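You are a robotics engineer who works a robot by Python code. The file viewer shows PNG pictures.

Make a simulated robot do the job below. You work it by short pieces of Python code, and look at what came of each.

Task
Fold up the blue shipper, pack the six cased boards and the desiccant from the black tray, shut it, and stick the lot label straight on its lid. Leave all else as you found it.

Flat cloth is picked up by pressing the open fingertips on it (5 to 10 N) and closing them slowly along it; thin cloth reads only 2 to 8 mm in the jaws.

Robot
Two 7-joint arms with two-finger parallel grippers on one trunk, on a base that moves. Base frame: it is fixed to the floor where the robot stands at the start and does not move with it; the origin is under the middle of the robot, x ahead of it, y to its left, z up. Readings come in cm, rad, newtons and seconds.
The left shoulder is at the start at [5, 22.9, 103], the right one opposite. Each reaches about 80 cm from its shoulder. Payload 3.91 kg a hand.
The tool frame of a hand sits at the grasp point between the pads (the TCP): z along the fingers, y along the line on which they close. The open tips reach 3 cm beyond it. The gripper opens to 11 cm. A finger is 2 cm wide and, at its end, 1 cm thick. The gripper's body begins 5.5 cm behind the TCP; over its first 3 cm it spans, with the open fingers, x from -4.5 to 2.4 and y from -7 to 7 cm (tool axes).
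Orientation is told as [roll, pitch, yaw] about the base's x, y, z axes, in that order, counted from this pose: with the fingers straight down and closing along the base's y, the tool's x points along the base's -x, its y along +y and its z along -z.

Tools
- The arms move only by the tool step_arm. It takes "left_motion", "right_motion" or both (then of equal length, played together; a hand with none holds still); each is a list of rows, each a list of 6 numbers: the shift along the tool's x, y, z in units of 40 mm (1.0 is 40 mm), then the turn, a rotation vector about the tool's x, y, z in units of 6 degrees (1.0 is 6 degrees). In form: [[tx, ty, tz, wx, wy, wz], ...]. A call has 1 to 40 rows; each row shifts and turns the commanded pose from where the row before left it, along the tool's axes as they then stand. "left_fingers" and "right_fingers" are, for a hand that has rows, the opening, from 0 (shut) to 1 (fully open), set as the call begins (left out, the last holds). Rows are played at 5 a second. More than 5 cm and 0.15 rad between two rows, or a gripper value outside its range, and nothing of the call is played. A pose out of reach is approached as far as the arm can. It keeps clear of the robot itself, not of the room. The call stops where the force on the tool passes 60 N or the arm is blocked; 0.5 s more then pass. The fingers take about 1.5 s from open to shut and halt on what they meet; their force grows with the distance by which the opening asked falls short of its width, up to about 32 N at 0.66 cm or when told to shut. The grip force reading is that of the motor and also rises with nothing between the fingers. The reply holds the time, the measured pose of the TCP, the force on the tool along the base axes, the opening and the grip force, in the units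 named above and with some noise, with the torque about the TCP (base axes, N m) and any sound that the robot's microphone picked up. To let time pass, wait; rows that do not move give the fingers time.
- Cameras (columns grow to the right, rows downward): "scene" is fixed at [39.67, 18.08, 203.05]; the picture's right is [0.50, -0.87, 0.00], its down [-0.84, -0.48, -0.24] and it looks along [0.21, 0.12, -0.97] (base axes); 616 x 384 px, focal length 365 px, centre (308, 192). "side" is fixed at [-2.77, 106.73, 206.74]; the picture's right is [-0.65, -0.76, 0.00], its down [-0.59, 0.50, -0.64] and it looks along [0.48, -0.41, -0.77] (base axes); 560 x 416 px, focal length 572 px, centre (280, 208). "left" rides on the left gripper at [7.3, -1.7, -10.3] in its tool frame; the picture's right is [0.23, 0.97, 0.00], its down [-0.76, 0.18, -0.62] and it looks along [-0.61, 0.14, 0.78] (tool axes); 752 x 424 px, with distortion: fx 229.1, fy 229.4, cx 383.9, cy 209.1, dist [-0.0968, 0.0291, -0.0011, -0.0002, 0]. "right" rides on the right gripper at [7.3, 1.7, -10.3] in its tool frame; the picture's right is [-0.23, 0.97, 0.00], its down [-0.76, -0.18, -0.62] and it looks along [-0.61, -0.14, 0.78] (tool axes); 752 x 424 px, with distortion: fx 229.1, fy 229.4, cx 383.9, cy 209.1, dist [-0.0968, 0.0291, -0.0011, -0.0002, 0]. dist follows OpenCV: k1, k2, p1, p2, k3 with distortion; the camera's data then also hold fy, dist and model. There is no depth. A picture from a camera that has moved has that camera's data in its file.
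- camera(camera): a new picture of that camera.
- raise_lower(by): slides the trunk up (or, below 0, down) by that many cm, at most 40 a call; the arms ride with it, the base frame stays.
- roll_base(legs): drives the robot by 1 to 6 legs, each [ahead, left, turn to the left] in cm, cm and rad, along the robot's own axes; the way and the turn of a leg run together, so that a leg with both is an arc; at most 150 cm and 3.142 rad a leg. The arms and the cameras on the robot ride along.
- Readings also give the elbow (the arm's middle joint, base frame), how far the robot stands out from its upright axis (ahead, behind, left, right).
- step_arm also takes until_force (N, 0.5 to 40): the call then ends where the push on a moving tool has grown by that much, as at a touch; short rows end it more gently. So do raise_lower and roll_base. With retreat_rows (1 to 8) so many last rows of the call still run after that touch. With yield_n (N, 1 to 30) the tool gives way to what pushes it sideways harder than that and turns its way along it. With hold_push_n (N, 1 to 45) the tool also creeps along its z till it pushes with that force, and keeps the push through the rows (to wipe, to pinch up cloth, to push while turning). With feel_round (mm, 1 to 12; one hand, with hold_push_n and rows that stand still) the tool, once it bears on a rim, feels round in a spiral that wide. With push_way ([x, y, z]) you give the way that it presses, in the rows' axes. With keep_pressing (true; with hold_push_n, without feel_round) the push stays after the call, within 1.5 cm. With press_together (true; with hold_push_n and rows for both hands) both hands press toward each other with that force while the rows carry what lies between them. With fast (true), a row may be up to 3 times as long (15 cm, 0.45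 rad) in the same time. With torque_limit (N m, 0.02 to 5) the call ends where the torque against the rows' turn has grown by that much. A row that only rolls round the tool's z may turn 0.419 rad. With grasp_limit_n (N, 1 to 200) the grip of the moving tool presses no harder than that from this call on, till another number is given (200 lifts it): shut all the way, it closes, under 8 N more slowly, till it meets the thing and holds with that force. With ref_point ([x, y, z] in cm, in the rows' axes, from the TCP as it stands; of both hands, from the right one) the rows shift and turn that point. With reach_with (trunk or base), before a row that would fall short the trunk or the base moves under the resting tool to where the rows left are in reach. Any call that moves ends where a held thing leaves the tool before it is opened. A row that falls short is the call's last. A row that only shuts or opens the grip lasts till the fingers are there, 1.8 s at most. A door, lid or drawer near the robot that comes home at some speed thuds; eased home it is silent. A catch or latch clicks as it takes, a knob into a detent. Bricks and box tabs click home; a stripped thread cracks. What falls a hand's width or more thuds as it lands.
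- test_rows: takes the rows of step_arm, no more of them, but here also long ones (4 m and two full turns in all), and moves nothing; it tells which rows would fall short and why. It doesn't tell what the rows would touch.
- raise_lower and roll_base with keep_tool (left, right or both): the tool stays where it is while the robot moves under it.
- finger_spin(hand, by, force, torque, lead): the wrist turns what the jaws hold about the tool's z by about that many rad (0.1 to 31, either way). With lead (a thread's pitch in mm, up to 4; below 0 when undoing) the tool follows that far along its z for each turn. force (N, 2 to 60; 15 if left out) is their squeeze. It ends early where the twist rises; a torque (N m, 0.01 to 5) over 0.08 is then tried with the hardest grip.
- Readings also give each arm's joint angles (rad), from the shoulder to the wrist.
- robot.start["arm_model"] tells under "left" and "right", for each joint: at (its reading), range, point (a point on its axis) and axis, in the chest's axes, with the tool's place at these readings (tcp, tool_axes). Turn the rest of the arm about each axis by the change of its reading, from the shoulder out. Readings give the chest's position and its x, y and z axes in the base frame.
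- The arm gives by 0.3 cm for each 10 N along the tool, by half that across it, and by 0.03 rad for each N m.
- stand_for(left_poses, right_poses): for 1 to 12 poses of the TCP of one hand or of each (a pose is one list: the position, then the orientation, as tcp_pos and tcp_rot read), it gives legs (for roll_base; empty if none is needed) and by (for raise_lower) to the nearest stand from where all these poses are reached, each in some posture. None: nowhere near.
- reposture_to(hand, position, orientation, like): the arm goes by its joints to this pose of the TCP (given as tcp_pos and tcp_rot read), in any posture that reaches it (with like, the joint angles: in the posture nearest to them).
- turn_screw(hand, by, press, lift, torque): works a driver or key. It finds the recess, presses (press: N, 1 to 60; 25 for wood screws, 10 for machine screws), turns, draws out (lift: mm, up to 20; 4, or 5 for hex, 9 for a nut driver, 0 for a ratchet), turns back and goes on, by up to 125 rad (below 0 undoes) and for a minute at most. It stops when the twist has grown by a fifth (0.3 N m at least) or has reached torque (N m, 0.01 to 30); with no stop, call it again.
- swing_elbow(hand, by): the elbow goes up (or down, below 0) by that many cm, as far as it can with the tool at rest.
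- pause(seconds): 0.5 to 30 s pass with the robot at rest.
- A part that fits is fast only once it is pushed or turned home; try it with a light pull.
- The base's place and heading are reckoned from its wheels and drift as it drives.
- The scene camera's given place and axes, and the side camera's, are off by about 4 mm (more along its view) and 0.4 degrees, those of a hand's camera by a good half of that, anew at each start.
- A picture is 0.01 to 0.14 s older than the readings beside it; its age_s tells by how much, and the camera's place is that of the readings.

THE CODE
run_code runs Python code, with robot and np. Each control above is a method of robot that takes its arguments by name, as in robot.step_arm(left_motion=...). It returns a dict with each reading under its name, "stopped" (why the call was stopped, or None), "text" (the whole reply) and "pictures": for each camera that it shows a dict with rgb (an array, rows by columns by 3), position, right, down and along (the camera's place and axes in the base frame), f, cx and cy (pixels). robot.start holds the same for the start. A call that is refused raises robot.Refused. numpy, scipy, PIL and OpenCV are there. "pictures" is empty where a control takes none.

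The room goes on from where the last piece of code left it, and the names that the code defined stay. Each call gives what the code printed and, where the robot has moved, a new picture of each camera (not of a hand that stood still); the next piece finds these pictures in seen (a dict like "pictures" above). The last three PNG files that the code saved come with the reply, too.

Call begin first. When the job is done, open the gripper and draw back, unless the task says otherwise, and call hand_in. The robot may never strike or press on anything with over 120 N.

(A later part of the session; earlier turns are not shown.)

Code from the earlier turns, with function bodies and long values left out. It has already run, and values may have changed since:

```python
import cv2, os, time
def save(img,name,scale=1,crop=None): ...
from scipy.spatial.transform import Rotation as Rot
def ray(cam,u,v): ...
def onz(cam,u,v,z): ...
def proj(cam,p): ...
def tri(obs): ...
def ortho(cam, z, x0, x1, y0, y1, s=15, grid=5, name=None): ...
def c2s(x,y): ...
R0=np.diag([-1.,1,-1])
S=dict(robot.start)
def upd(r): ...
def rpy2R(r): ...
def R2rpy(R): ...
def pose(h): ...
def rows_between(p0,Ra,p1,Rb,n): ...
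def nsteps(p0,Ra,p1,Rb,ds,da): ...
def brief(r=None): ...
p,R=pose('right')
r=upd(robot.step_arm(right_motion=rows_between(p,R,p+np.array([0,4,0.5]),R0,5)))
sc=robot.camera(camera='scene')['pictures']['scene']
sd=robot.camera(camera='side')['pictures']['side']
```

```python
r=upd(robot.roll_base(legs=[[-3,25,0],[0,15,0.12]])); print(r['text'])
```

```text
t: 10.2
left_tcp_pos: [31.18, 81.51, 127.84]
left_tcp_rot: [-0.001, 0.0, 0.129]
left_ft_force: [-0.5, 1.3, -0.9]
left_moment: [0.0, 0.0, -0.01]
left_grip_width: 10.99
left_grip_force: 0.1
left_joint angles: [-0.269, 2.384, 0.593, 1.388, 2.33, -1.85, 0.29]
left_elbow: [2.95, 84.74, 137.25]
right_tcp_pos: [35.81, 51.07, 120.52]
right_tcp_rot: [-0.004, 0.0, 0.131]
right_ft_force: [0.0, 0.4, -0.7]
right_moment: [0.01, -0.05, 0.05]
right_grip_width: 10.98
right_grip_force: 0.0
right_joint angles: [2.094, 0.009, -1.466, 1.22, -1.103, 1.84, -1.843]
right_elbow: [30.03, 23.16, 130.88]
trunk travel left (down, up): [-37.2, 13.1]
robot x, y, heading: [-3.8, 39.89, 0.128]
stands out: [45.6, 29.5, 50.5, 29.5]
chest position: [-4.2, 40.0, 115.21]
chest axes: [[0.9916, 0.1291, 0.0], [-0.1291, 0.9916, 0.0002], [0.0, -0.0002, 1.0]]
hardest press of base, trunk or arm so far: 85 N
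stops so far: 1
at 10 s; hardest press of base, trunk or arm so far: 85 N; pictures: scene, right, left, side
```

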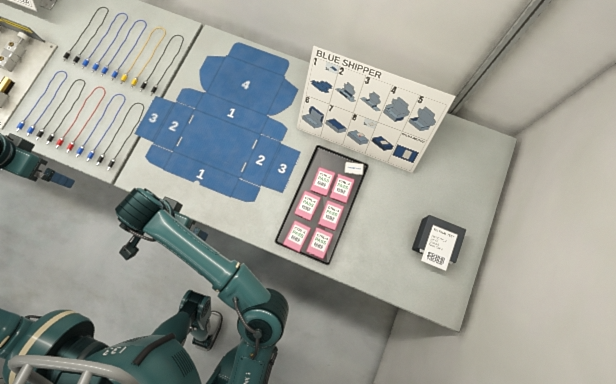

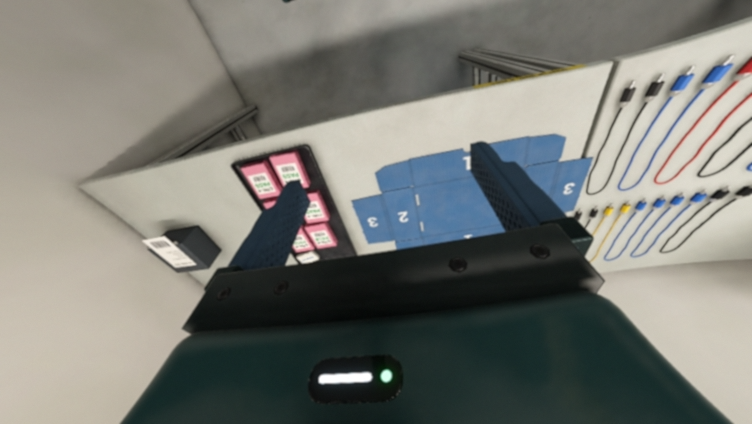

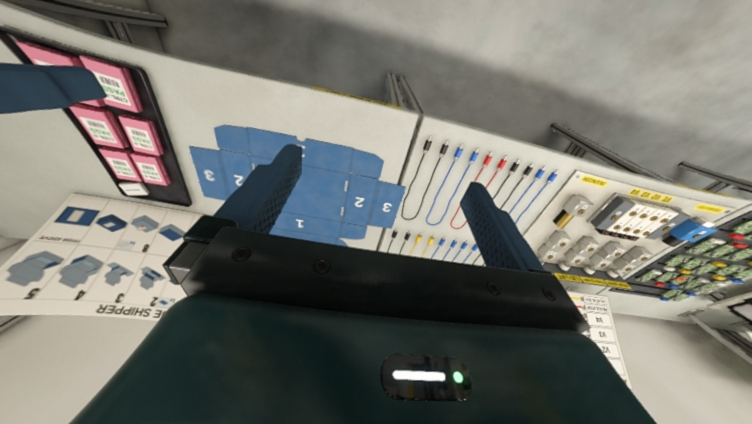

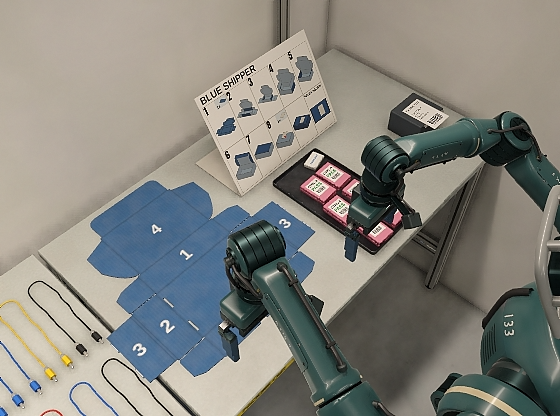

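```python
PSI=np.radians(6.9); O=np.array([65.2,69.0,86.0]); RT=Rot.from_euler('z',PSI).as_matrix()
def Wp(p): return O+np.array(p,float)@RT.T
def Tp(p): return (np.array(p,float)-O)@RT
def poseT(h):
    p,R=pose(h); return Tp(p),RT.T@R
def camT(cam):
    c=dict(cam); c['position']=Tp(cam['position'])
    for k in('right','down','along'): c[k]=np.array(cam[k])@RT
    return c
def nrm(v): v=np.array(v,float); return v/np.linalg.norm(v)
def ori(z,x=None,y=None):
    z=nrm(z)
    if x is not None:
        x=np.array(x,float); x=nrm(x-z*(x@z)); y=np.cross(z,x)
    else:
        y=np.array(y,float); y=nrm(y-z*(y@z)); x=np.cross(y,z)
    return np.stack([x,y,z],1)
def rot(ax,deg):
    if isinstance(ax,str): ax={'x':[1,0,0],'y':[0,1,0],'z':[0,0,1]}[ax]
    return Rot.from_rotvec(nrm(ax)*np.radians(deg)).as_matrix()
def down(yaw=0): return rot('z',yaw)@R0
AM=robot.start['arm_model']
def chestT(): return Tp(S['chest position']), RT.T@np.array(S['chest axes']).T
def fk(h,q,chest=None):
    m=AM[h]; Rr=np.eye(3); t=np.zeros(3); pts=[]; axs=[]
    for i in range(7):
        a=Rr@np.array(m['axis'][i]); pt=Rr@np.array(m['point'][i])+t
        pts.append(pt); axs.append(a)
        dR=Rot.from_rotvec(nrm(a)*(q[i]-m['at'][i])).as_matrix()
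        Rr=dR@Rr; t=dR@(t-pt)+pt
    p=Rr@np.array(m['tcp'])+t; R=Rr@np.array(m['tool_axes']).T
    c,Rc=chest or chestT()
    return Rc@p+c,Rc@R,np.array(pts)@Rc.T+c,np.array(axs)@Rc.T
def ik(h,p,R,q0,chest=None,it=150,mar=0.03):
    q=np.array(q0,float); rg=np.array(AM[h]['range']); lo=rg[:,0]+mar; hi=rg[:,1]-mar
    for k in range(it):
        pp,RR,pts,axs=fk(h,q,chest)
        e=np.r_[(p-pp)/30,Rot.from_matrix(R@RR.T).as_rotvec()]
        if np.linalg.norm(e)<1e-3: break
        J=np.r_[(np.cross(axs,pp-pts)/30).T,axs.T]
        for _ in range(3):
            dq=J.T@np.linalg.solve(J@J.T+0.003*np.eye(6),e)
            bad=((q<=lo+1e-6)&(dq<0))|((q>=hi-1e-6)&(dq>0))
            if not bad.any(): break
            J=J.copy(); J[:,bad]=0
        s=np.abs(dq).max()
        if s>0.3: dq*=0.3/s
        q=np.clip(q+dq,lo,hi)
    return q,np.linalg.norm(e),pts
CMD={}
def sync(h=None):
    for k in([h] if h else ['left','right']): CMD[k]=poseT(k)
sync()
def brief():
    out='t=%.1f stop=%s'%(S['t'],S['stopped'])
    for h in('left','right'):
        p,R=poseT(h); F=np.array(S[h+'_ft_force'])@RT
        out+='\n %s p=%s z=%s x=%s F=%s w=%.2f g=%.1f elb=%s q=%s'%(h[0],np.round(p,2).tolist(),np.round(R[:,2],2).tolist(),np.round(R[:,0],2).tolist(),np.round(F,1).tolist(),S[h+'_grip_width'],S[h+'_grip_force'],np.round(Tp(S[h+'_elbow'])).tolist(),np.round(S[h+'_joint angles'],2).tolist())
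    print(out)
STD=('t:','left_','right_','trunk travel','robot x','stands out','chest ','hardest press','stops so far','left joints allow','right joints allow')
def extra(r):
    ex=[l for l in r['text'].split('\n') if not l.startswith(STD)]
    if ex: print('  !!',' | '.join(ex))
def interp(a,b,f):
    return a[0]+(b[0]-a[0])*f, a[1]@Rot.from_rotvec(Rot.from_matrix(a[1].T@b[1]).as_rotvec()*f).as_matrix()
def plan(L,Rr,ds,da):
    ways={h:w for h,w in(('left',L),('right',Rr)) if w is not None}
    for h in ways:
        if isinstance(ways[h],tuple): ways[h]=[ways[h]]
    n=max(len(w) for w in ways.values())
    cur={h:CMD[h] for h in ways}; out={h:[] for h in ways}
    for i in range(n):
        tg={}
        for h,w in ways.items():
            p,R=w[min(i,len(w)-1)]
            tg[h]=(cur[h][0] if p is None else np.array(p,float), cur[h][1] if R is None else R)
        k=max(nsteps(*cur[h],*tg[h],ds,da) for h in ways)
        for h in ways:
            out[h]+=[interp(cur[h],tg[h],(j+1)/k) for j in range(k)]; cur[h]=tg[h]
    return out
def torows(start,ps):
    rows=[];p,R=start
    for p1,R1 in ps:
        rows.append([float(v) for v in np.r_[R.T@(p1-p)/4,np.degrees(Rot.from_matrix(R.T@R1).as_rotvec())/6]]); p,R=p1,R1
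    return rows
def go(L=None,R=None,ds=2.5,da=6,lf=None,rf=None,hold=0,quiet=False,**kw):
    out=plan(L,R,ds,da)
    for h in out: out[h]+=[out[h][-1]]*hold
    N=len(next(iter(out.values())))
    for i in range(0,N,40):
        a={h+'_motion':torows(CMD[h],out[h][i:i+40]) for h in out}
        if lf is not None: a['left_fingers']=lf
        if rf is not None: a['right_fingers']=rf
        r=upd(robot.step_arm(**a,**kw)); extra(r)
        if r['stopped'] or 'hold_push_n' in kw or 'yield_n' in kw:
            for h in out: sync(h)
            if r['stopped']: break
        else:
            for h in out: CMD[h]=out[h][i:i+40][-1]
    if not quiet: brief()
    return r
def test(L=None,R=None,ds=5,da=12):
    out=plan(L,R,ds,da)
    r=robot.test_rows(**{h+'_motion':torows(CMD[h],out[h][:40]) for h in out}); print('TEST',len(next(iter(out.values()))),r['text'])
def shot(c): return camT(robot.camera(camera=c)['pictures'][c])
for h in('left','right'):
    p,R,pts,_=fk(h,S[h+'_joint angles']); print(p,poseT(h)[0],pts[3],Tp(S[h+'_elbow']))
print(chestT())
print('card',Tp([83.3,47.5,86]),Tp([88.3,6,86]),'table corner',Tp([49,-23,86]),'wall',Tp([33,-31,86]))
print(tri([(camT(sc),313,47),(camT(sd),194,99)]),tri([(camT(sc),455,96),(camT(sd),303,29)]))
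tgt=(np.array([-6,-42,16.]),ori([1,0,-0.7],x=[0,0,-1]))
test(R=tgt)
```

```text
[-32.24811208  16.56281302  41.7892677 ] [-32.27069292  16.5064496   41.84      ] [-59.98820573  23.05023903  51.22424863] [-59.90819069  23.10451878  51.25      ]
[-31.34076152 -14.14863735  34.59273919] [-31.3311918  -14.26931745  34.52      ] [-40.43390838 -41.35967177  44.88184462] [-40.42234841 -41.28278393  44.88      ]
(array([-72.38132786, -20.4524663 ,  29.21      ]), array([[ 9.99927846e-01, -9.03728345e-03, -2.40273678e-05],
       [ 9.03728345e-03,  9.99927846e-01, -1.98551468e-04],
       [ 0.00000000e+00,  2.00000000e-04,  1.00000000e+00]]))
card [ 15.38596585 -23.51875963   0.        ] [ 15.36407375 -65.31887352   0.        ] table corner [-27.13525811 -89.38745867   0.        ] wall [-43.98047029 -95.40732798   0.        ]
(array([ 29.47137814, -23.30794926,  26.45198199]), [0.33, 0.33]) (array([ 29.70808016, -65.106233  ,  26.79817185]), [0.09, 0.09])
TEST 9 every row is in reach
at 10 s; hardest press of base, trunk or arm so far: 85 N; pictures: scene, side
```

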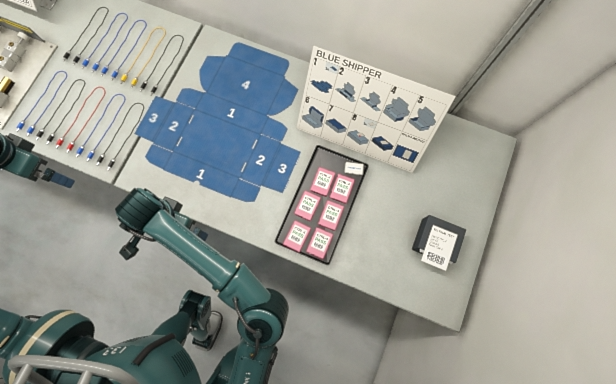

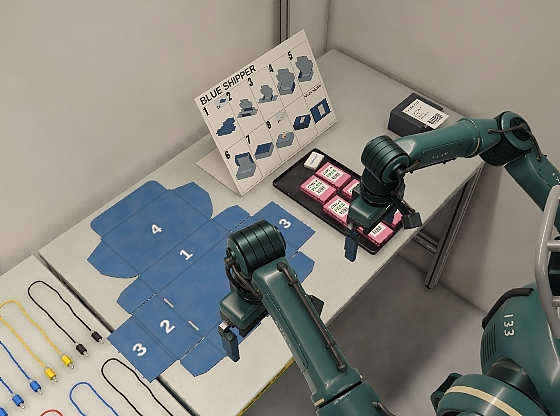

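```python
r=upd(robot.roll_base(legs=[[9,0,-0.008]])); extra(r); sync(); print(chestT()[0],S['stands out'])
go(R=[((-8,-44,27),ori([1,0,-1.2],x=[0,0,-1])),((8,-44,20),ori([1,0,-0.55],x=[0,0,-1]))])
c=shot('right'); save(c['rgb'][::-1,::-1],'a.png',2)
def rectify(cam,o,ex,ey,w,h,s,name):
    a,b=np.meshgrid(np.arange(0,w,1/s),np.arange(0,h,1/s))
    pts=np.array(o)+a.reshape(-1,1)*nrm(ex)+b.reshape(-1,1)*nrm(ey)
    uv=proj(cam,pts).astype(np.float32)
    im=cv2.remap(cam['rgb'],uv[:,0].reshape(a.shape),uv[:,1].reshape(a.shape),cv2.INTER_CUBIC); save(im,name); return im
rectify(c,(29.6,-22.5,26.7),(0,-1,0),(-14.2,0,-26.7),44,31,32,'b.png');
```

```text
[-63.51803482 -20.37672574  29.34      ] [45.7, 29.5, 50.5, 29.5]
t=16.2 stop=None
 l p=[-22.92, 16.09, 41.88] z=[0.0, -0.0, -1.0] x=[-1.0, 0.0, -0.0] F=[-0.6, -0.0, 0.5] w=10.99 g=0.1 elb=[-51.0, 23.0, 51.0] q=[-0.27, 2.38, 0.59, 1.4, 2.33, -1.84, 0.3]
 r p=[7.89, -44.0, 19.7] z=[0.88, -0.0, -0.48] x=[-0.48, -0.0, -0.88] F=[0.1, -0.0, -0.4] w=10.98 g=0.1 elb=[-33.0, -61.0, 32.0] q=[1.67, 0.66, -1.76, 1.36, -2.4, 0.75, -2.0]
at 16 s; hardest press of base, trunk or arm so far: 85 N; pictures: scene, right, left, side, a.png, b.png
```

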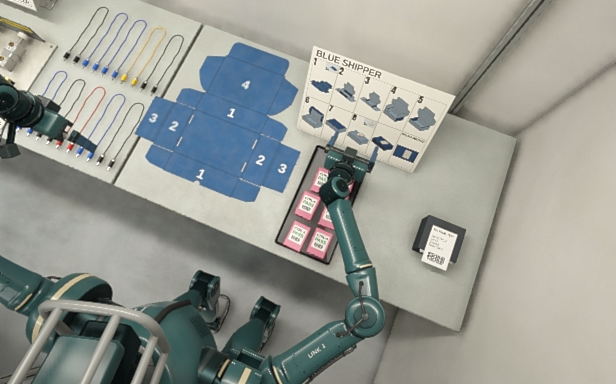

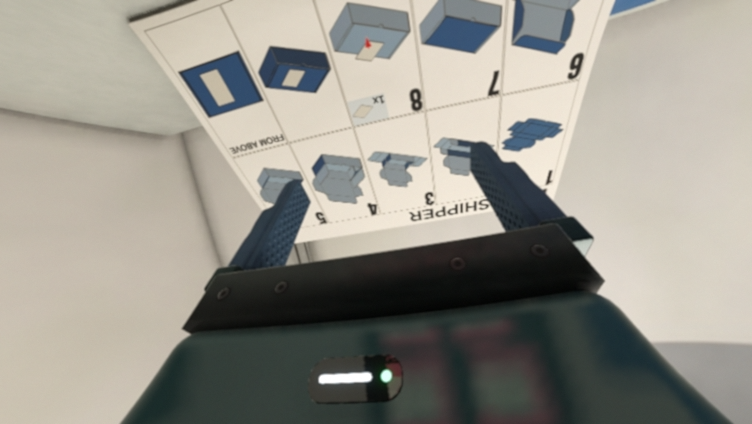

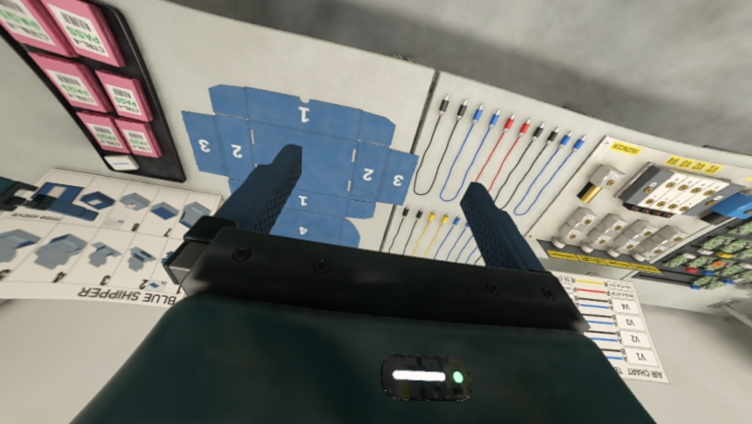

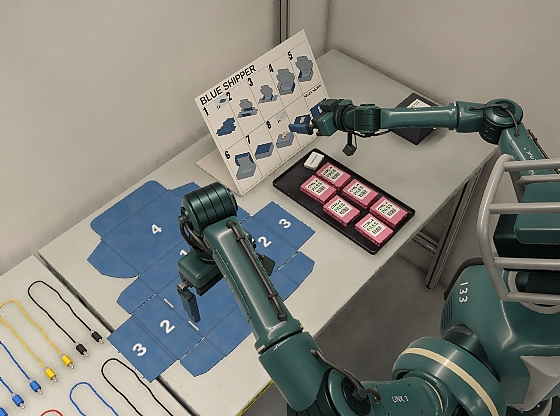

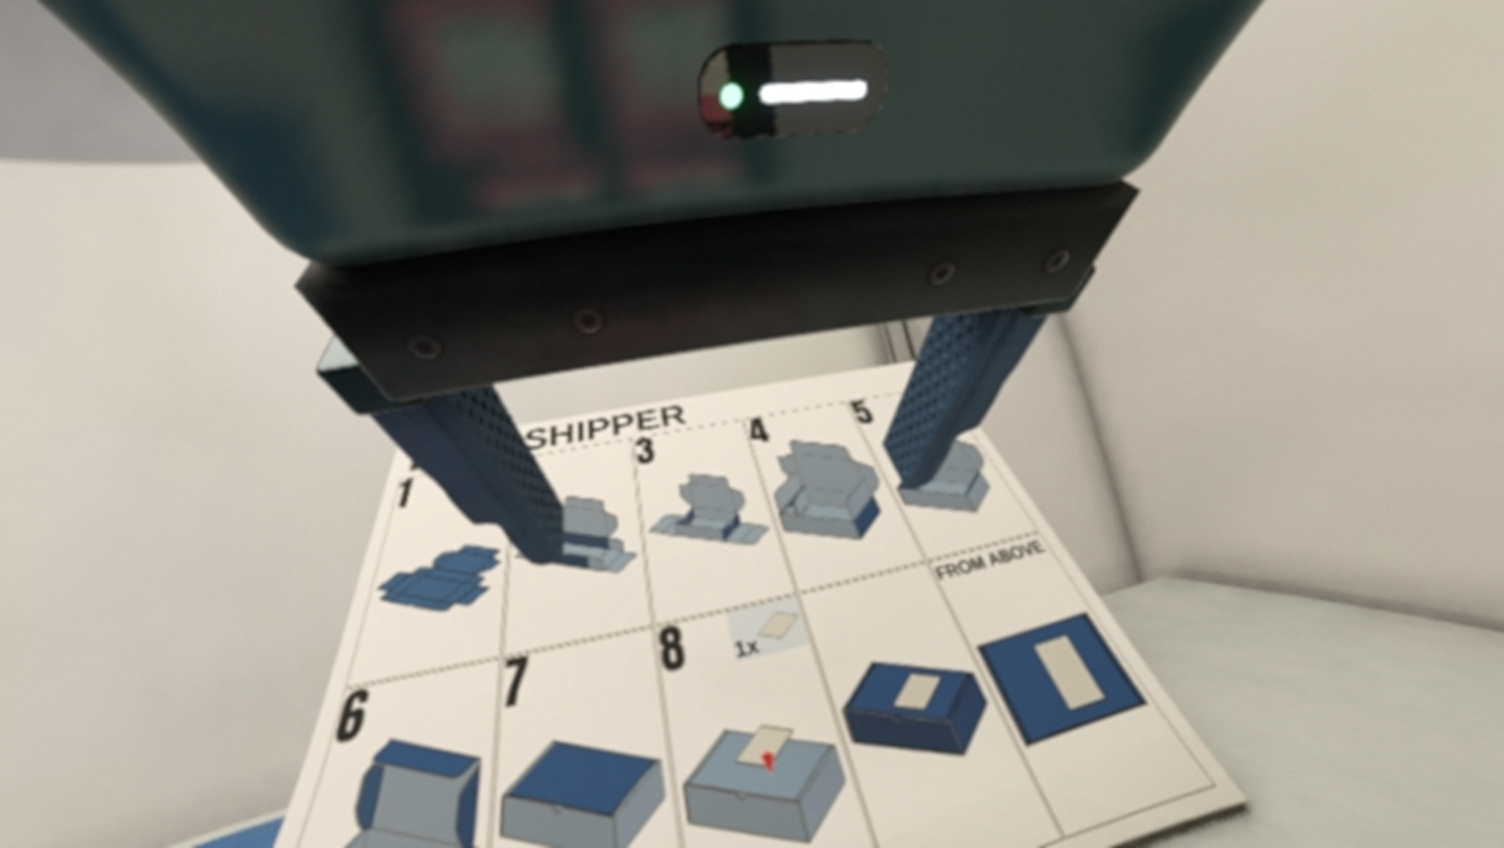

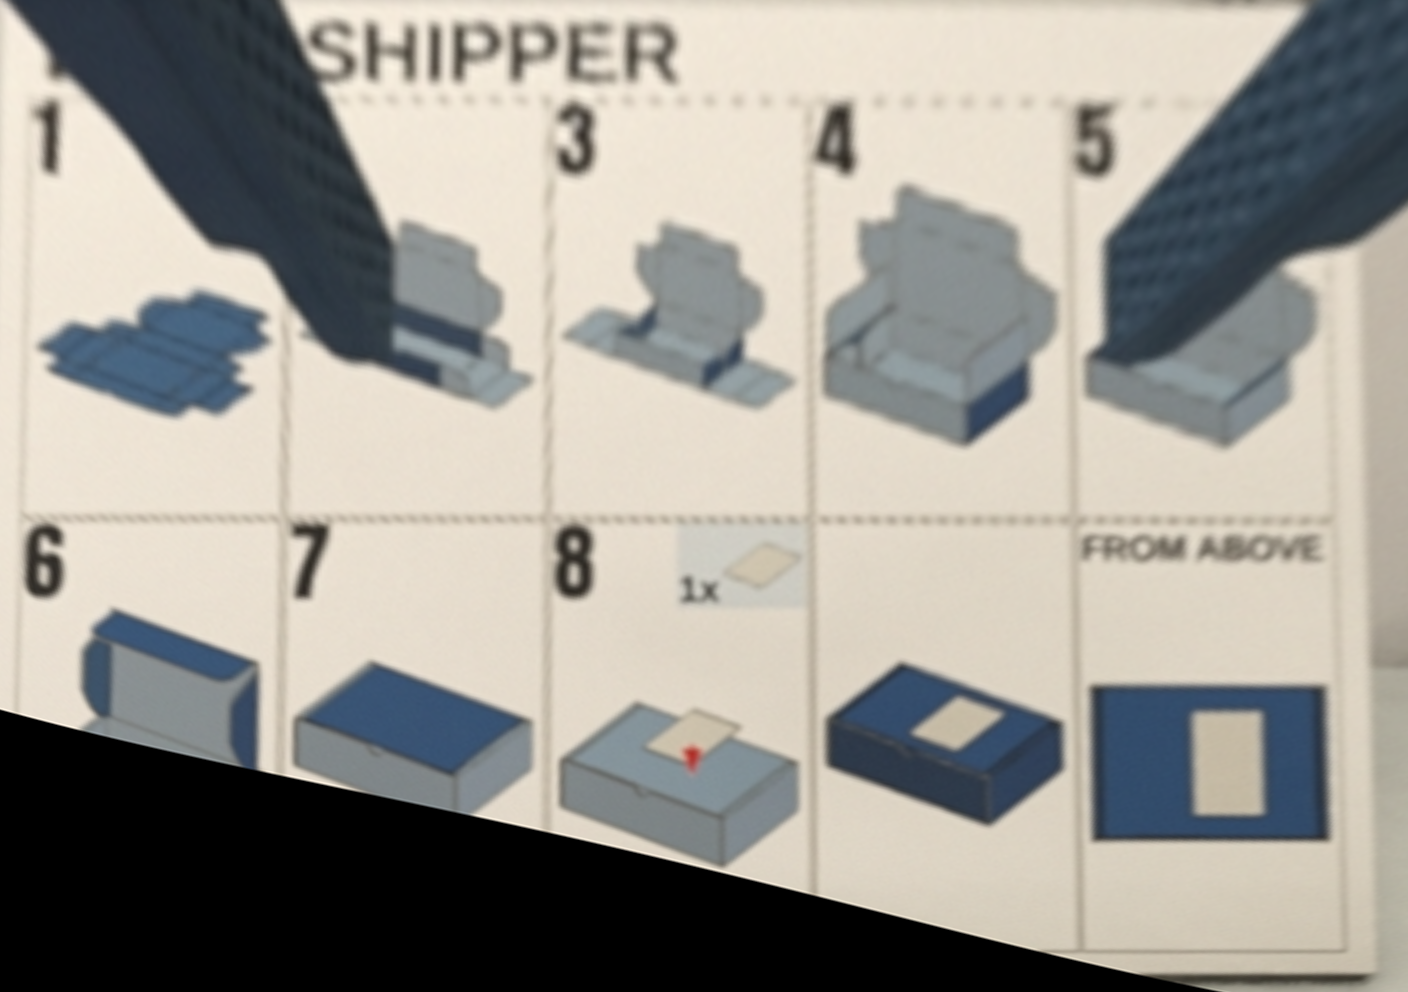

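```python
go(R=[((-8,-44,28),ori([1,0,-1.2],x=[0,0,-1])),((-18,-38,30),down())],quiet=True)
r=upd(robot.roll_base(legs=[[0,20,0]])); extra(r); sync(); print(chestT()[0],S['stands out'])
go(R=[((-5,-14,16),down())],L=[((-8,24,30),down())])
c=shot('right'); cR0=c
ortho(c,0.2,-22,20,-34,14,s=26,name='a.png');
```

```text
[-63.60009712  -0.74467884  29.18      ] [50.2, 29.5, 50.5, 46.9]
  !! left hand out of reach, approached as far as the arm can: row 10 (row 10: joint 1, 2 at its end (1 is at the shoulder); short by 0.7 cm and 0.0 rad)
t=24.6 stop=None
 l p=[-8.38, 24.25, 30.24] z=[0.0, -0.0, -1.0] x=[-1.0, -0.0, -0.0] F=[-0.8, -0.3, 0.2] w=10.99 g=0.0 elb=[-34.0, 38.0, 40.0] q=[-1.17, 2.56, 1.52, 1.1, 1.8, -1.87, 0.55]
 r p=[-4.9, -13.78, 16.08] z=[0.0, 0.0, -1.0] x=[-1.0, 0.0, 0.0] F=[-1.1, -0.2, -0.5] w=10.98 g=0.1 elb=[-29.0, -32.0, 34.0] q=[1.75, 0.32, -1.72, 1.04, -1.37, 1.57, -2.44]
at 25 s; hardest press of base, trunk or arm so far: 85 N; pictures: scene, right, left, side, a.png
```

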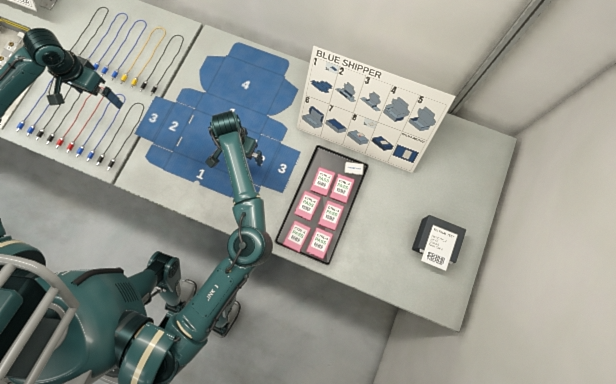

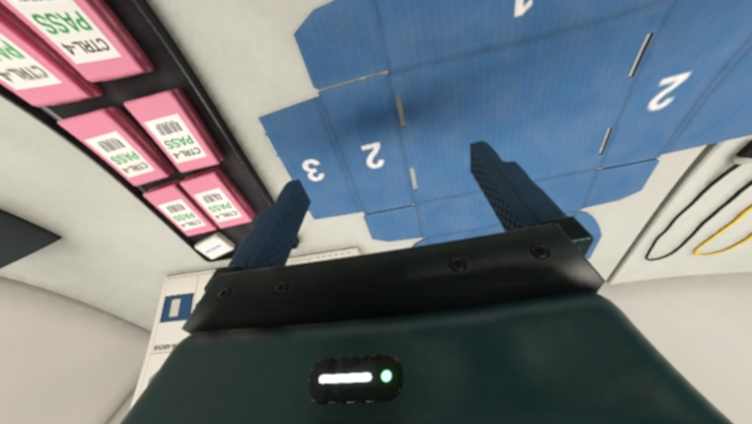

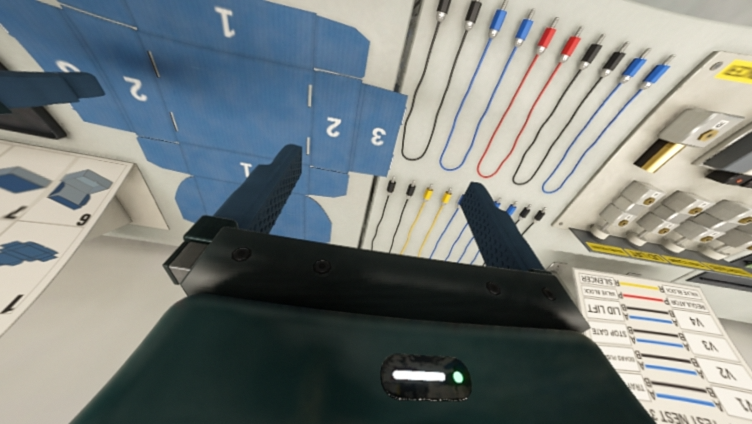

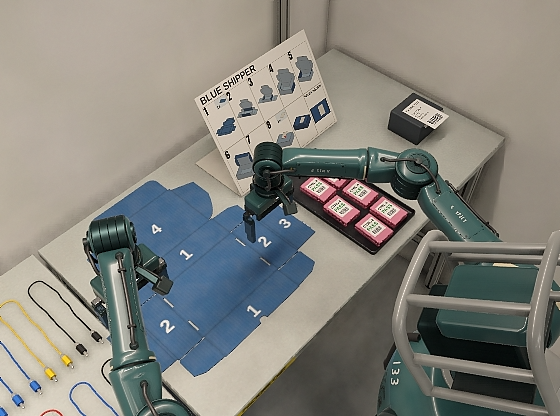

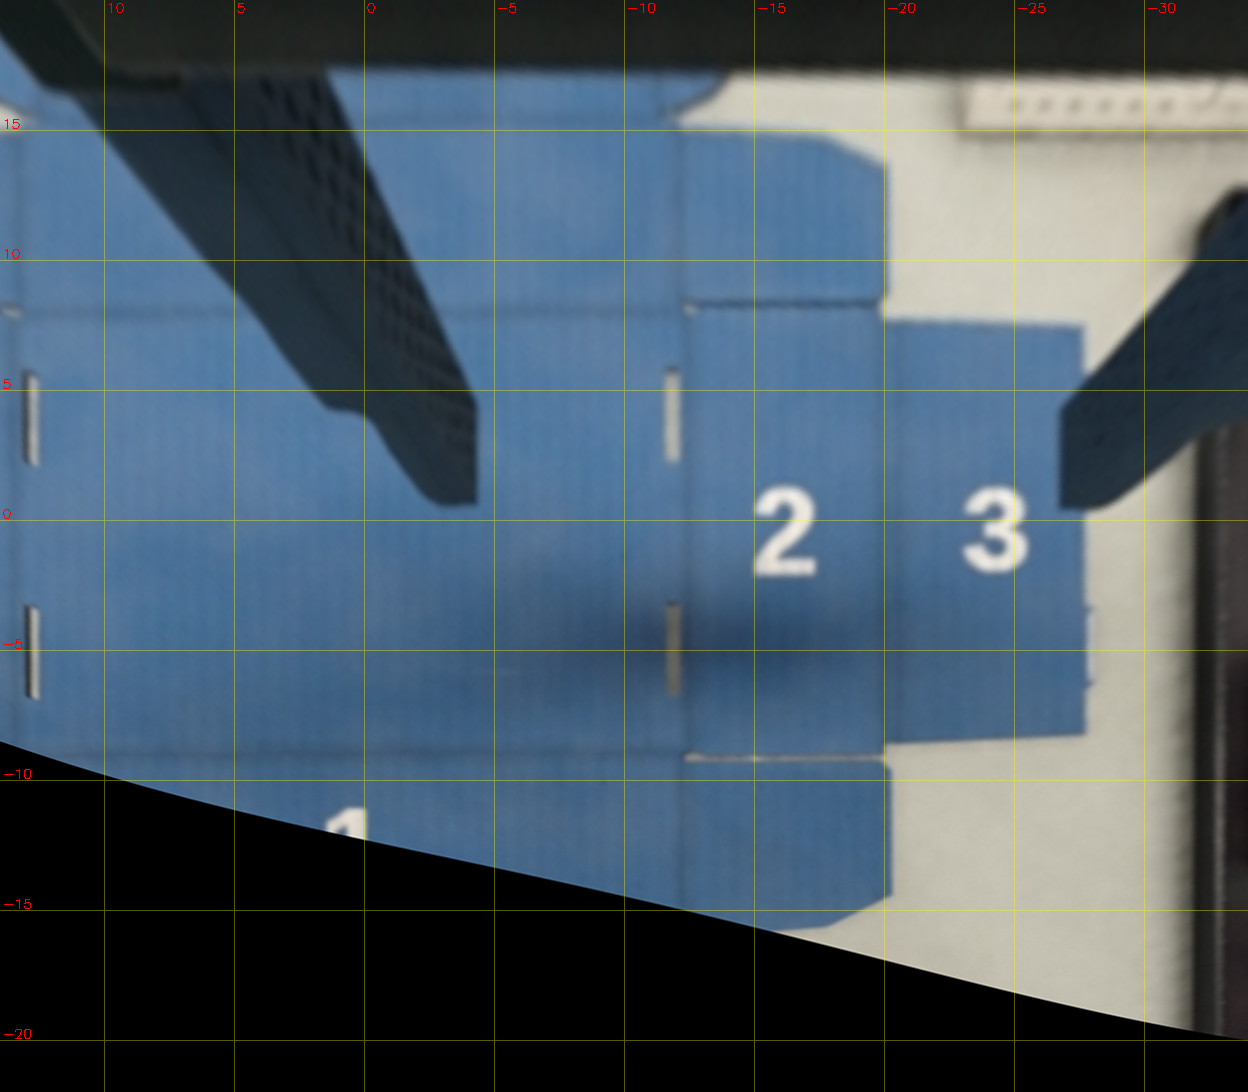

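```python
def iks(h,p,R,n=40,chest=None,seed=0,show=True):
    rng=np.random.default_rng(seed); rg=np.array(AM[h]['range']); out=[]
    for i in range(n):
        q,e,pts=ik(h,np.array(p,float),R,rng.uniform(rg[:,0],rg[:,1]),chest,it=80)
        if e<3e-3: out.append((float(np.min(np.minimum(q-rg[:,0],rg[:,1]-q))),q,pts))
    out.sort(key=lambda a:-a[0])
    if show:
        for m,q,pts in out[:8]: print(round(m,2),np.round(q,2),np.round(pts[3]))
    return out
o=iks('left',(-10,22,24),down())
for sg in([1,1,-1,1,-1,1,-1],[1,1,1,1,1,1,1],[1,1,-1,1,-1,-1,-1],[1,1,1,1,-1,1,-1],[1,1,-1,1,1,1,1],[1,1,1,1,1,-1,1]):
    q=np.array(S['right_joint angles'])*sg; p,R,pts,_=fk('left',q); print(sg,np.round(p),np.round(R[:,0],1),np.round(R[:,2],1))
```

```text
0.27 [ 1.91  0.65 -1.67  1.32  1.81 -1.74  0.68] [-34.  39.  38.]
0.16 [ 2.31  0.47 -2.41  1.32  2.32 -1.38  0.5 ] [-37.  35.  47.]
0.14 [ 1.74  0.64 -1.4   1.32  1.64 -1.87  0.71] [-33.  39.  34.]
0.08 [ 2.35  0.43 -2.48  1.32  2.38 -1.35  0.46] [-37.  34.  48.]
0.04 [ 1.63  0.62 -1.21  1.32 -1.62  1.96 -2.43] [-32.  39.  32.]
0.03 [ 1.62  0.61 -1.19  1.32 -1.63  1.97 -2.44] [-32.  38.  31.]
0.03 [ 1.62  0.61 -1.19  1.32  1.51 -1.98  0.71] [-32.  38.  31.]
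0.03 [-1.12  2.51  1.28  1.32  1.92 -1.64  0.66] [-35.  39.  40.]
[1, 1, -1, 1, -1, 1, -1] [-21.  61.  13.] [-0.8 -0.6  0. ] [ 0.  -0.1 -1. ]
[1, 1, 1, 1, 1, 1, 1] [-5. 12. 16.] [-1.  0.  0.] [-0. -0. -1.]
[1, 1, -1, 1, -1, -1, -1] [-22.  64.  51.] [-0.4  0.9 -0.1] [-0.   0.1  1. ]
[1, 1, 1, 1, -1, 1, -1] [-10.   7.  52.] [-1.   0.  -0.3] [-0.3 -0.3  0.9]
[1, 1, -1, 1, 1, 1, 1] [-29.  66.  49.] [-0.7 -0.6 -0.2] [-0.4  0.2  0.9]
[1, 1, 1, 1, 1, -1, 1] [-5. 12. 54.] [ 0.2 -1.   0. ] [-0.  0.  1.]
at 25 s; hardest press of base, trunk or arm so far: 85 N; pictures: none, as the robot has not moved
```

```python
def repost(h,p,R,like=None):
    a=dict(hand=h,position=[float(v) for v in Wp(p)],orientation=[float(v) for v in R2rpy(RT@R)])
    if like is not None: a['like']=[float(v) for v in like]
    r=upd(robot.reposture_to(**a)); extra(r); sync(h); brief(); return r
sync('left')
go(R=((-10,-25,25),down()),L=((-20,30,32),down()),quiet=True)
try:
    o=iks('left',(-20,30,32),down())
    repost('left',(-20,30,32),down(),like=[1.91,0.65,-1.67,1.32,1.81,-1.74,0.68])
except robot.Refused as e: print(e)
```

```text
0.24 [ 2.46  0.91 -2.1   1.62  2.09 -1.76  0.62] [-45.  46.  44.]
0.16 [ 2.32  0.95 -1.89  1.62  2.01 -1.85  0.66] [-44.  46.  42.]
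0.16 [-0.41  2.41  0.59  1.62  2.32 -1.55  0.46] [-48.  42.  50.]
0.11 [ 2.23  0.96 -1.77  1.62  1.97 -1.9   0.69] [-43.  46.  41.]
0.07 [ 2.7  -0.34  2.49  1.62  0.53  1.37  2.5 ] [-44.  13.  55.]
0.06 [ 2.7  -0.34  2.49  1.62 -2.61 -1.37 -0.64] [-44.  13.  55.]
0.06 [-0.34  2.51  0.43  1.62 -0.71  1.47 -2.76] [-48.  40.  53.]
0.06 [-0.34  2.51  0.43  1.62  2.44 -1.47  0.37] [-48.  40.  53.]
t=32.3 stop=None
 l p=[-19.95, 30.17, 32.14] z=[-0.0, -0.0, -1.0] x=[-1.0, 0.0, 0.0] F=[0.5, 0.4, -0.3] w=10.99 g=0.1 elb=[-43.0, 46.0, 40.0] q=[2.21, 0.96, -1.75, 1.61, 1.96, -1.91, 0.69]
 r p=[-9.86, -24.99, 24.93] z=[0.0, 0.0, -1.0] x=[-1.0, 0.0, -0.0] F=[-0.5, 0.1, -1.0] w=10.98 g=0.0 elb=[-35.0, -41.0, 38.0] q=[1.94, 0.66, -1.7, 1.3, -1.31, 1.74, -2.5]
at 32 s; hardest press of base, trunk or arm so far: 85 N; pictures: scene, right, left, side
```

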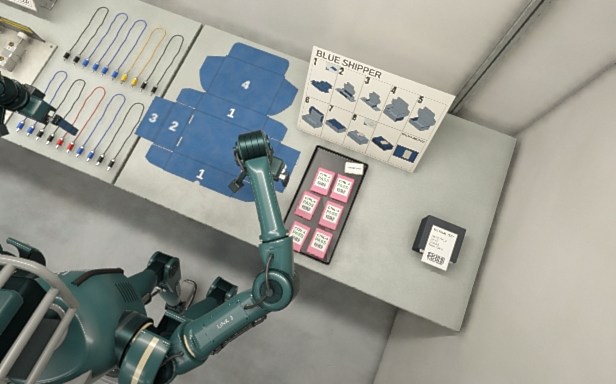

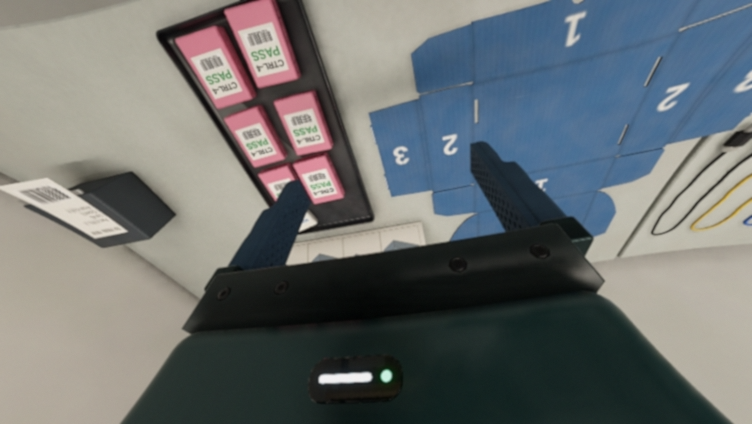

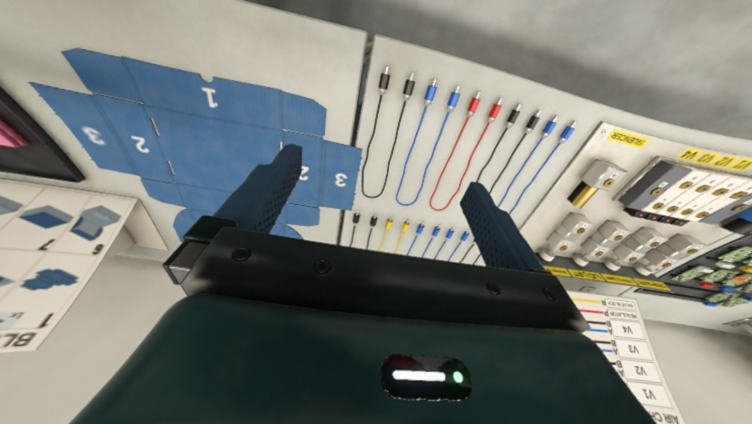

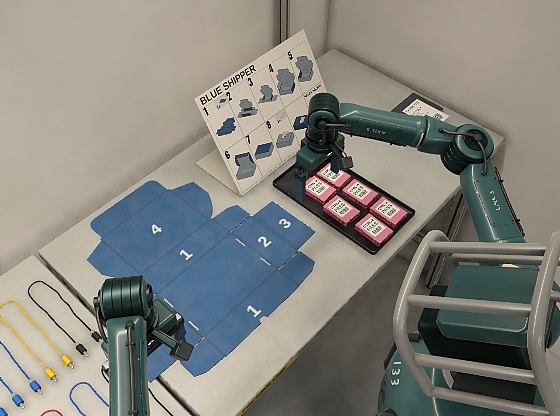

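```python
go(R=((-18,-28,32),down()),quiet=True)
q=np.array(S['right_joint angles']); q[4]+=np.pi; q[5]*=-1; q[6]+=np.pi
try:
    repost('right',(-18,-28,32),down(),like=q)
except robot.Refused as e: print(e)
```

```text
t=39.3 stop=None
 l p=[-19.94, 30.16, 32.13] z=[-0.0, -0.0, -1.0] x=[-1.0, 0.0, 0.0] F=[-0.2, 0.3, -0.4] w=10.99 g=0.0 elb=[-43.0, 46.0, 40.0] q=[2.21, 0.96, -1.74, 1.61, 1.96, -1.91, 0.68]
 r p=[-18.01, -27.94, 32.04] z=[0.0, 0.0, -1.0] x=[-1.0, 0.0, -0.0] F=[1.0, 0.2, -0.7] w=10.98 g=0.2 elb=[-40.0, -46.0, 41.0] q=[2.13, 0.85, -1.66, 1.55, 1.94, -1.9, 0.74]
at 39 s; hardest press of base, trunk or arm so far: 85 N; pictures: scene, right, side
```

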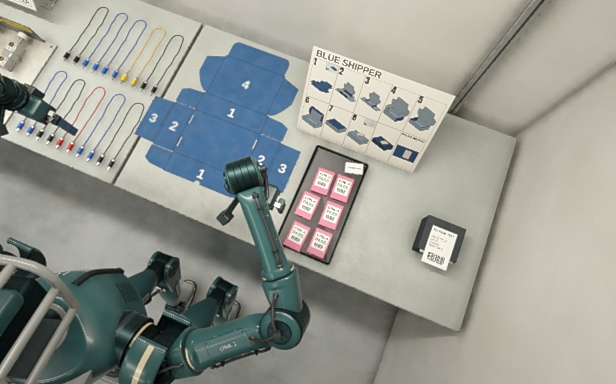

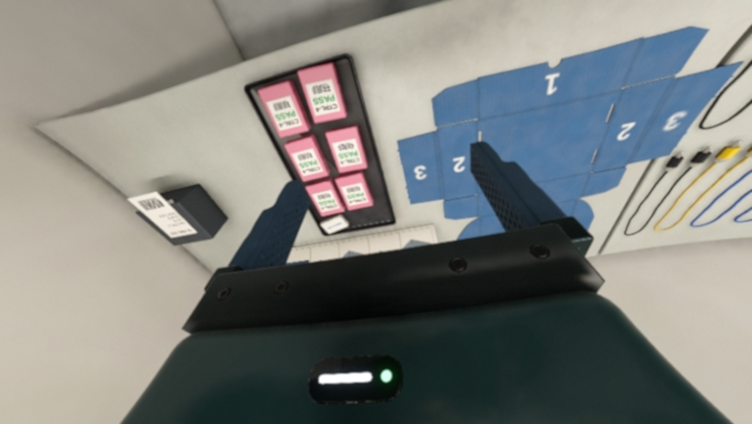

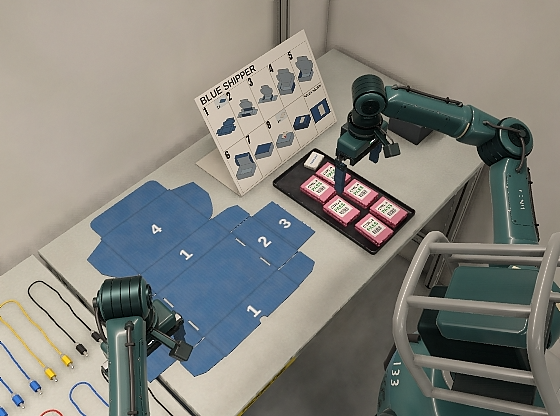

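```python
Lp=((-10,2,18),ori([0,-1,-0.25],x=[-1,0,0])); Rp=((-14,-9,17),down(90))
test(L=Lp,R=Rp)
go(L=[((-12,12,22),ori([0,-1,-0.6],x=[-1,0,0]))],R=Rp,rf=0.4,quiet=True)
go(L=Lp)
c=shot('left'); 
p,R=poseT('right')
rectify(c,p+np.array([12,0,22]),(-1,0,0),(0,0,-1),24,28,36,'a.png');
```

```text
TEST 8 every row is in reach
t=44.4 stop=None
 l p=[-9.67, 2.16, 17.84] z=[0.01, -0.97, -0.24] x=[-1.0, -0.0, -0.01] F=[-0.2, 0.1, 0.3] w=10.99 g=0.0 elb=[-34.0, 39.0, 21.0] q=[1.23, 0.62, -1.25, 1.39, 2.48, -0.9, 0.28]
 r p=[-14.23, -9.07, 16.85] z=[0.0, -0.0, -1.0] x=[0.0, -1.0, 0.0] F=[0.6, -0.2, 0.7] w=4.46 g=0.0 elb=[-30.0, -35.0, 36.0] q=[1.79, 0.42, -1.68, 1.51, 1.77, -1.57, -0.5]
at 44 s; hardest press of base, trunk or arm so far: 85 N; pictures: scene, right, left, side, a.png
```

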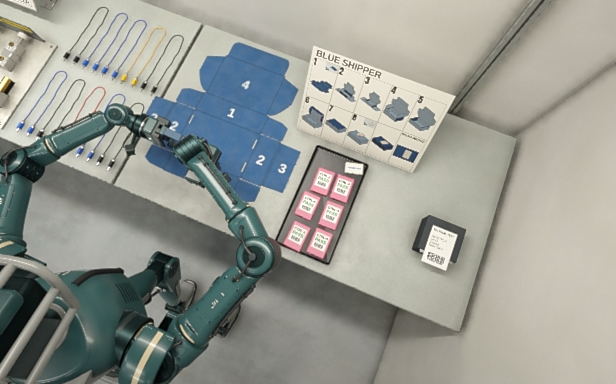

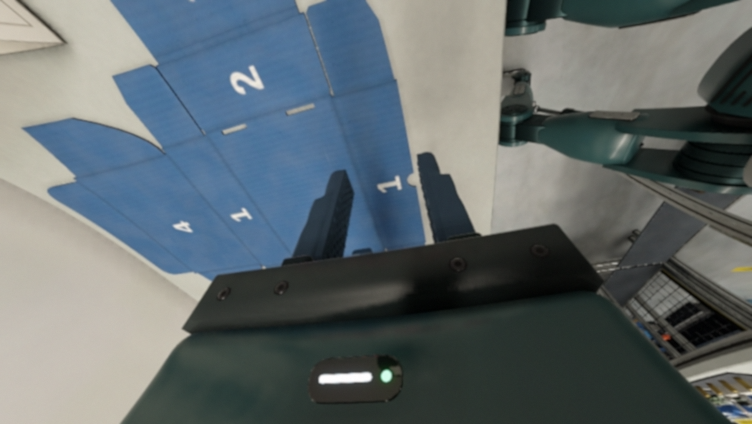

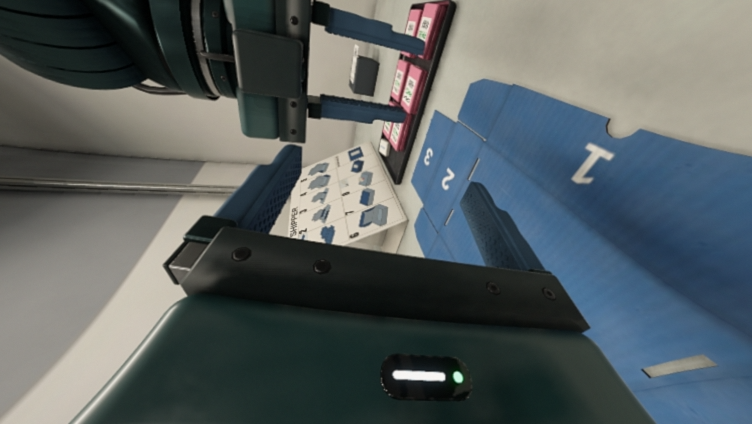

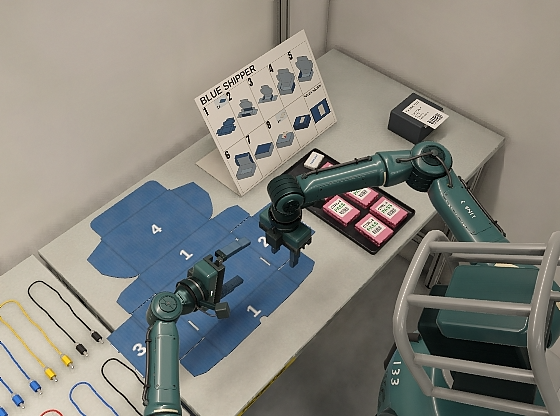

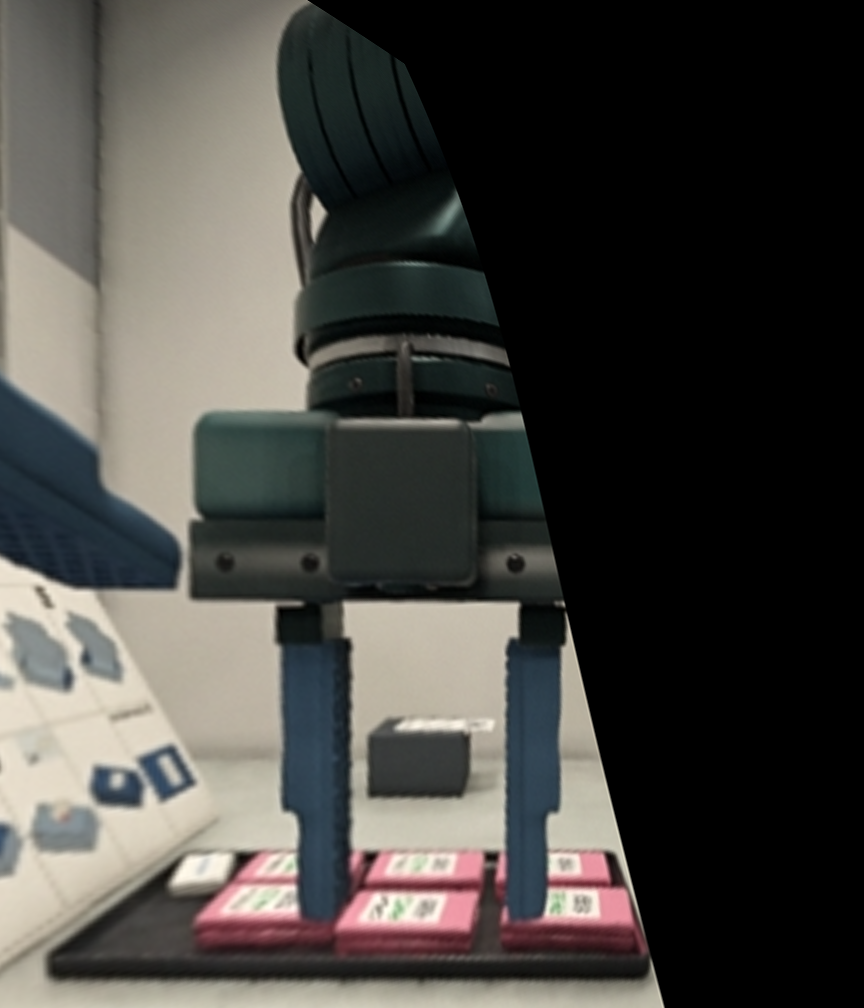

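```python
go(L=[((-12,14,22),ori([0,-1,-0.6],x=[-1,0,0])),((-14,22,20),down())],quiet=True)
def touch(h,p,R,dz=3,f=3,ds=0.15,way=(0,0,-1)):
    k='L' if h=='left' else 'R'
    go(**{k:(p,R)},quiet=True)
    r=go(**{k:(np.array(p)+dz*np.array(way),R)},ds=ds,until_force=f,quiet=True)
    r=upd(robot.pause(seconds=0.5)); pp,_=poseT(h); F=np.array(S[h+'_ft_force'])@RT
    print('touch',np.round(pp,2),np.round(F,1)); return pp
go(R=((-21,-8,8),down(0)),rf=0,quiet=True)
touch('right',(-21,-8,4.5),down(0))
go(R=((-21,-8,6),down(0)),quiet=True)
go(R=((-4,-6,6),down(0)),quiet=True)
touch('right',(-4,-6,4.5),down(0))
go(R=((-4,-6,6),down(0)),quiet=True)
go(R=((-12,-8,6),down(0)),quiet=True)
touch('right',(-13,-8,4.5),down(0))
go(R=((-13,-8,6),down(0)))
```

```text
!! stopped in row 12 (right hand): the force on the tool changed by as much as was asked; the commanded pose now lies on the row's line, as far along as the tool got
touch [-21.03  -8.09   3.02] [-0.3 -0.3 -0.5]
  !! stopped in row 10 (right hand): the force on the tool changed by as much as was asked; the commanded pose now lies on the row's line, as far along as the tool got
touch [-4.1  -5.94  3.34] [-0.  -0.3  0.3]
  !! stopped in row 11 (right hand): the force on the tool changed by as much as was asked; the commanded pose now lies on the row's line, as far along as the tool got
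touch [-12.86  -8.06   3.3 ] [-0.2  0.4  0.3]
t=68.7 stop=None
 l p=[-13.91, 21.98, 20.0] z=[0.0, -0.0, -1.0] x=[-1.0, -0.01, -0.0] F=[0.1, 0.6, -0.1] w=10.99 g=0.0 elb=[-36.0, 42.0, 35.0] q=[1.84, 0.77, -1.65, 1.58, 1.77, -1.68, 0.83]
 r p=[-13.08, -7.85, 6.12] z=[-0.0, 0.0, -1.0] x=[-1.0, 0.0, 0.0] F=[-0.1, 0.1, 0.0] w=0.00 g=19.6 elb=[-29.0, -33.0, 29.0] q=[1.59, 0.36, -1.74, 1.44, 1.61, -1.42, 1.06]
at 69 s; hardest press of base, trunk or arm so far: 85 N; pictures: scene, right, left, side
```

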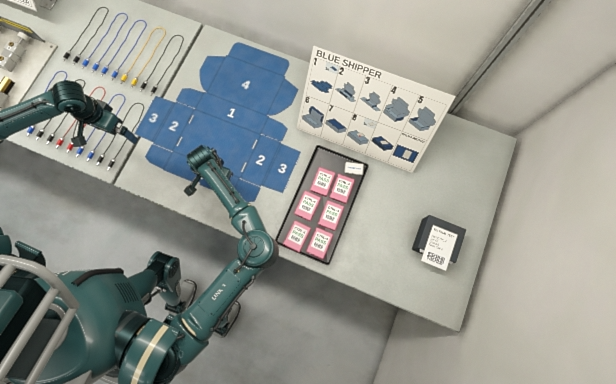

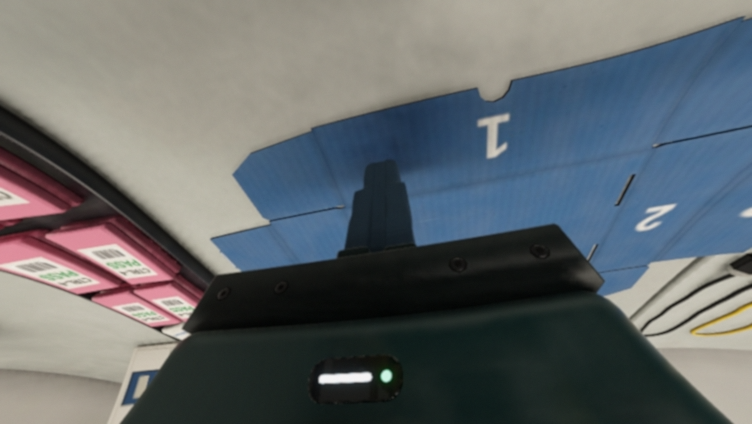

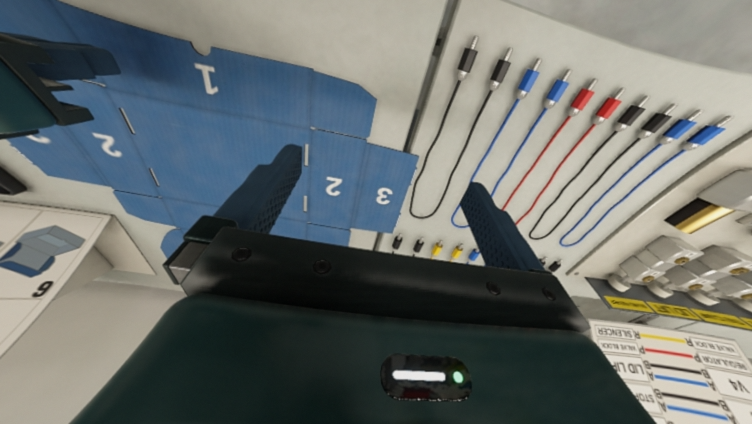

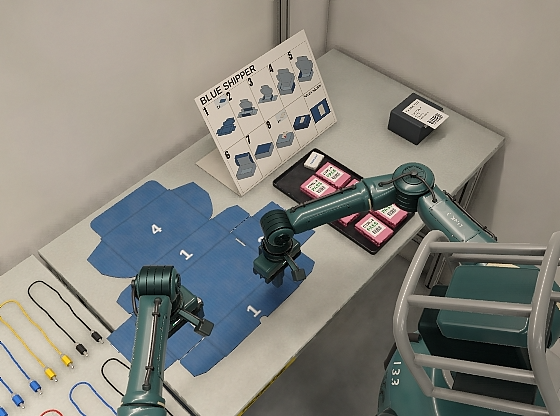

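```python
go(R=[((-13,-10,14),down(0)),((-16,-36,20),down(0))],quiet=True)
go(L=((-4,4,14),rot('y',8)@down()),quiet=True); c1=shot('left')
go(L=((2,4,22),rot('y',-22)@down()),quiet=True); c2=shot('left')
ortho(c1,0.3,-18,12,-30,30,s=25,grid=2,name='a.png')
ortho(c2,0.3,4,41,-24,24,s=28,grid=2,name='b.png'); brief()
```

```text
t=76.0 stop=None
 l p=[2.22, 4.03, 22.22] z=[0.38, 0.0, -0.93] x=[-0.93, -0.01, -0.38] F=[0.2, -0.3, 0.3] w=10.99 g=0.0 elb=[-29.0, 23.0, 37.0] q=[1.82, 0.08, -1.71, 0.82, 1.57, -1.37, 0.76]
 r p=[-15.84, -35.82, 19.7] z=[-0.0, 0.0, -1.0] x=[-1.0, 0.0, 0.0] F=[-1.0, 0.4, -0.1] w=0.00 g=19.2 elb=[-42.0, -50.0, 34.0] q=[1.84, 1.05, -1.65, 1.59, 1.71, -1.73, 0.55]
at 76 s; hardest press of base, trunk or arm so far: 85 N; pictures: scene, right, left, side, a.png, b.png
```

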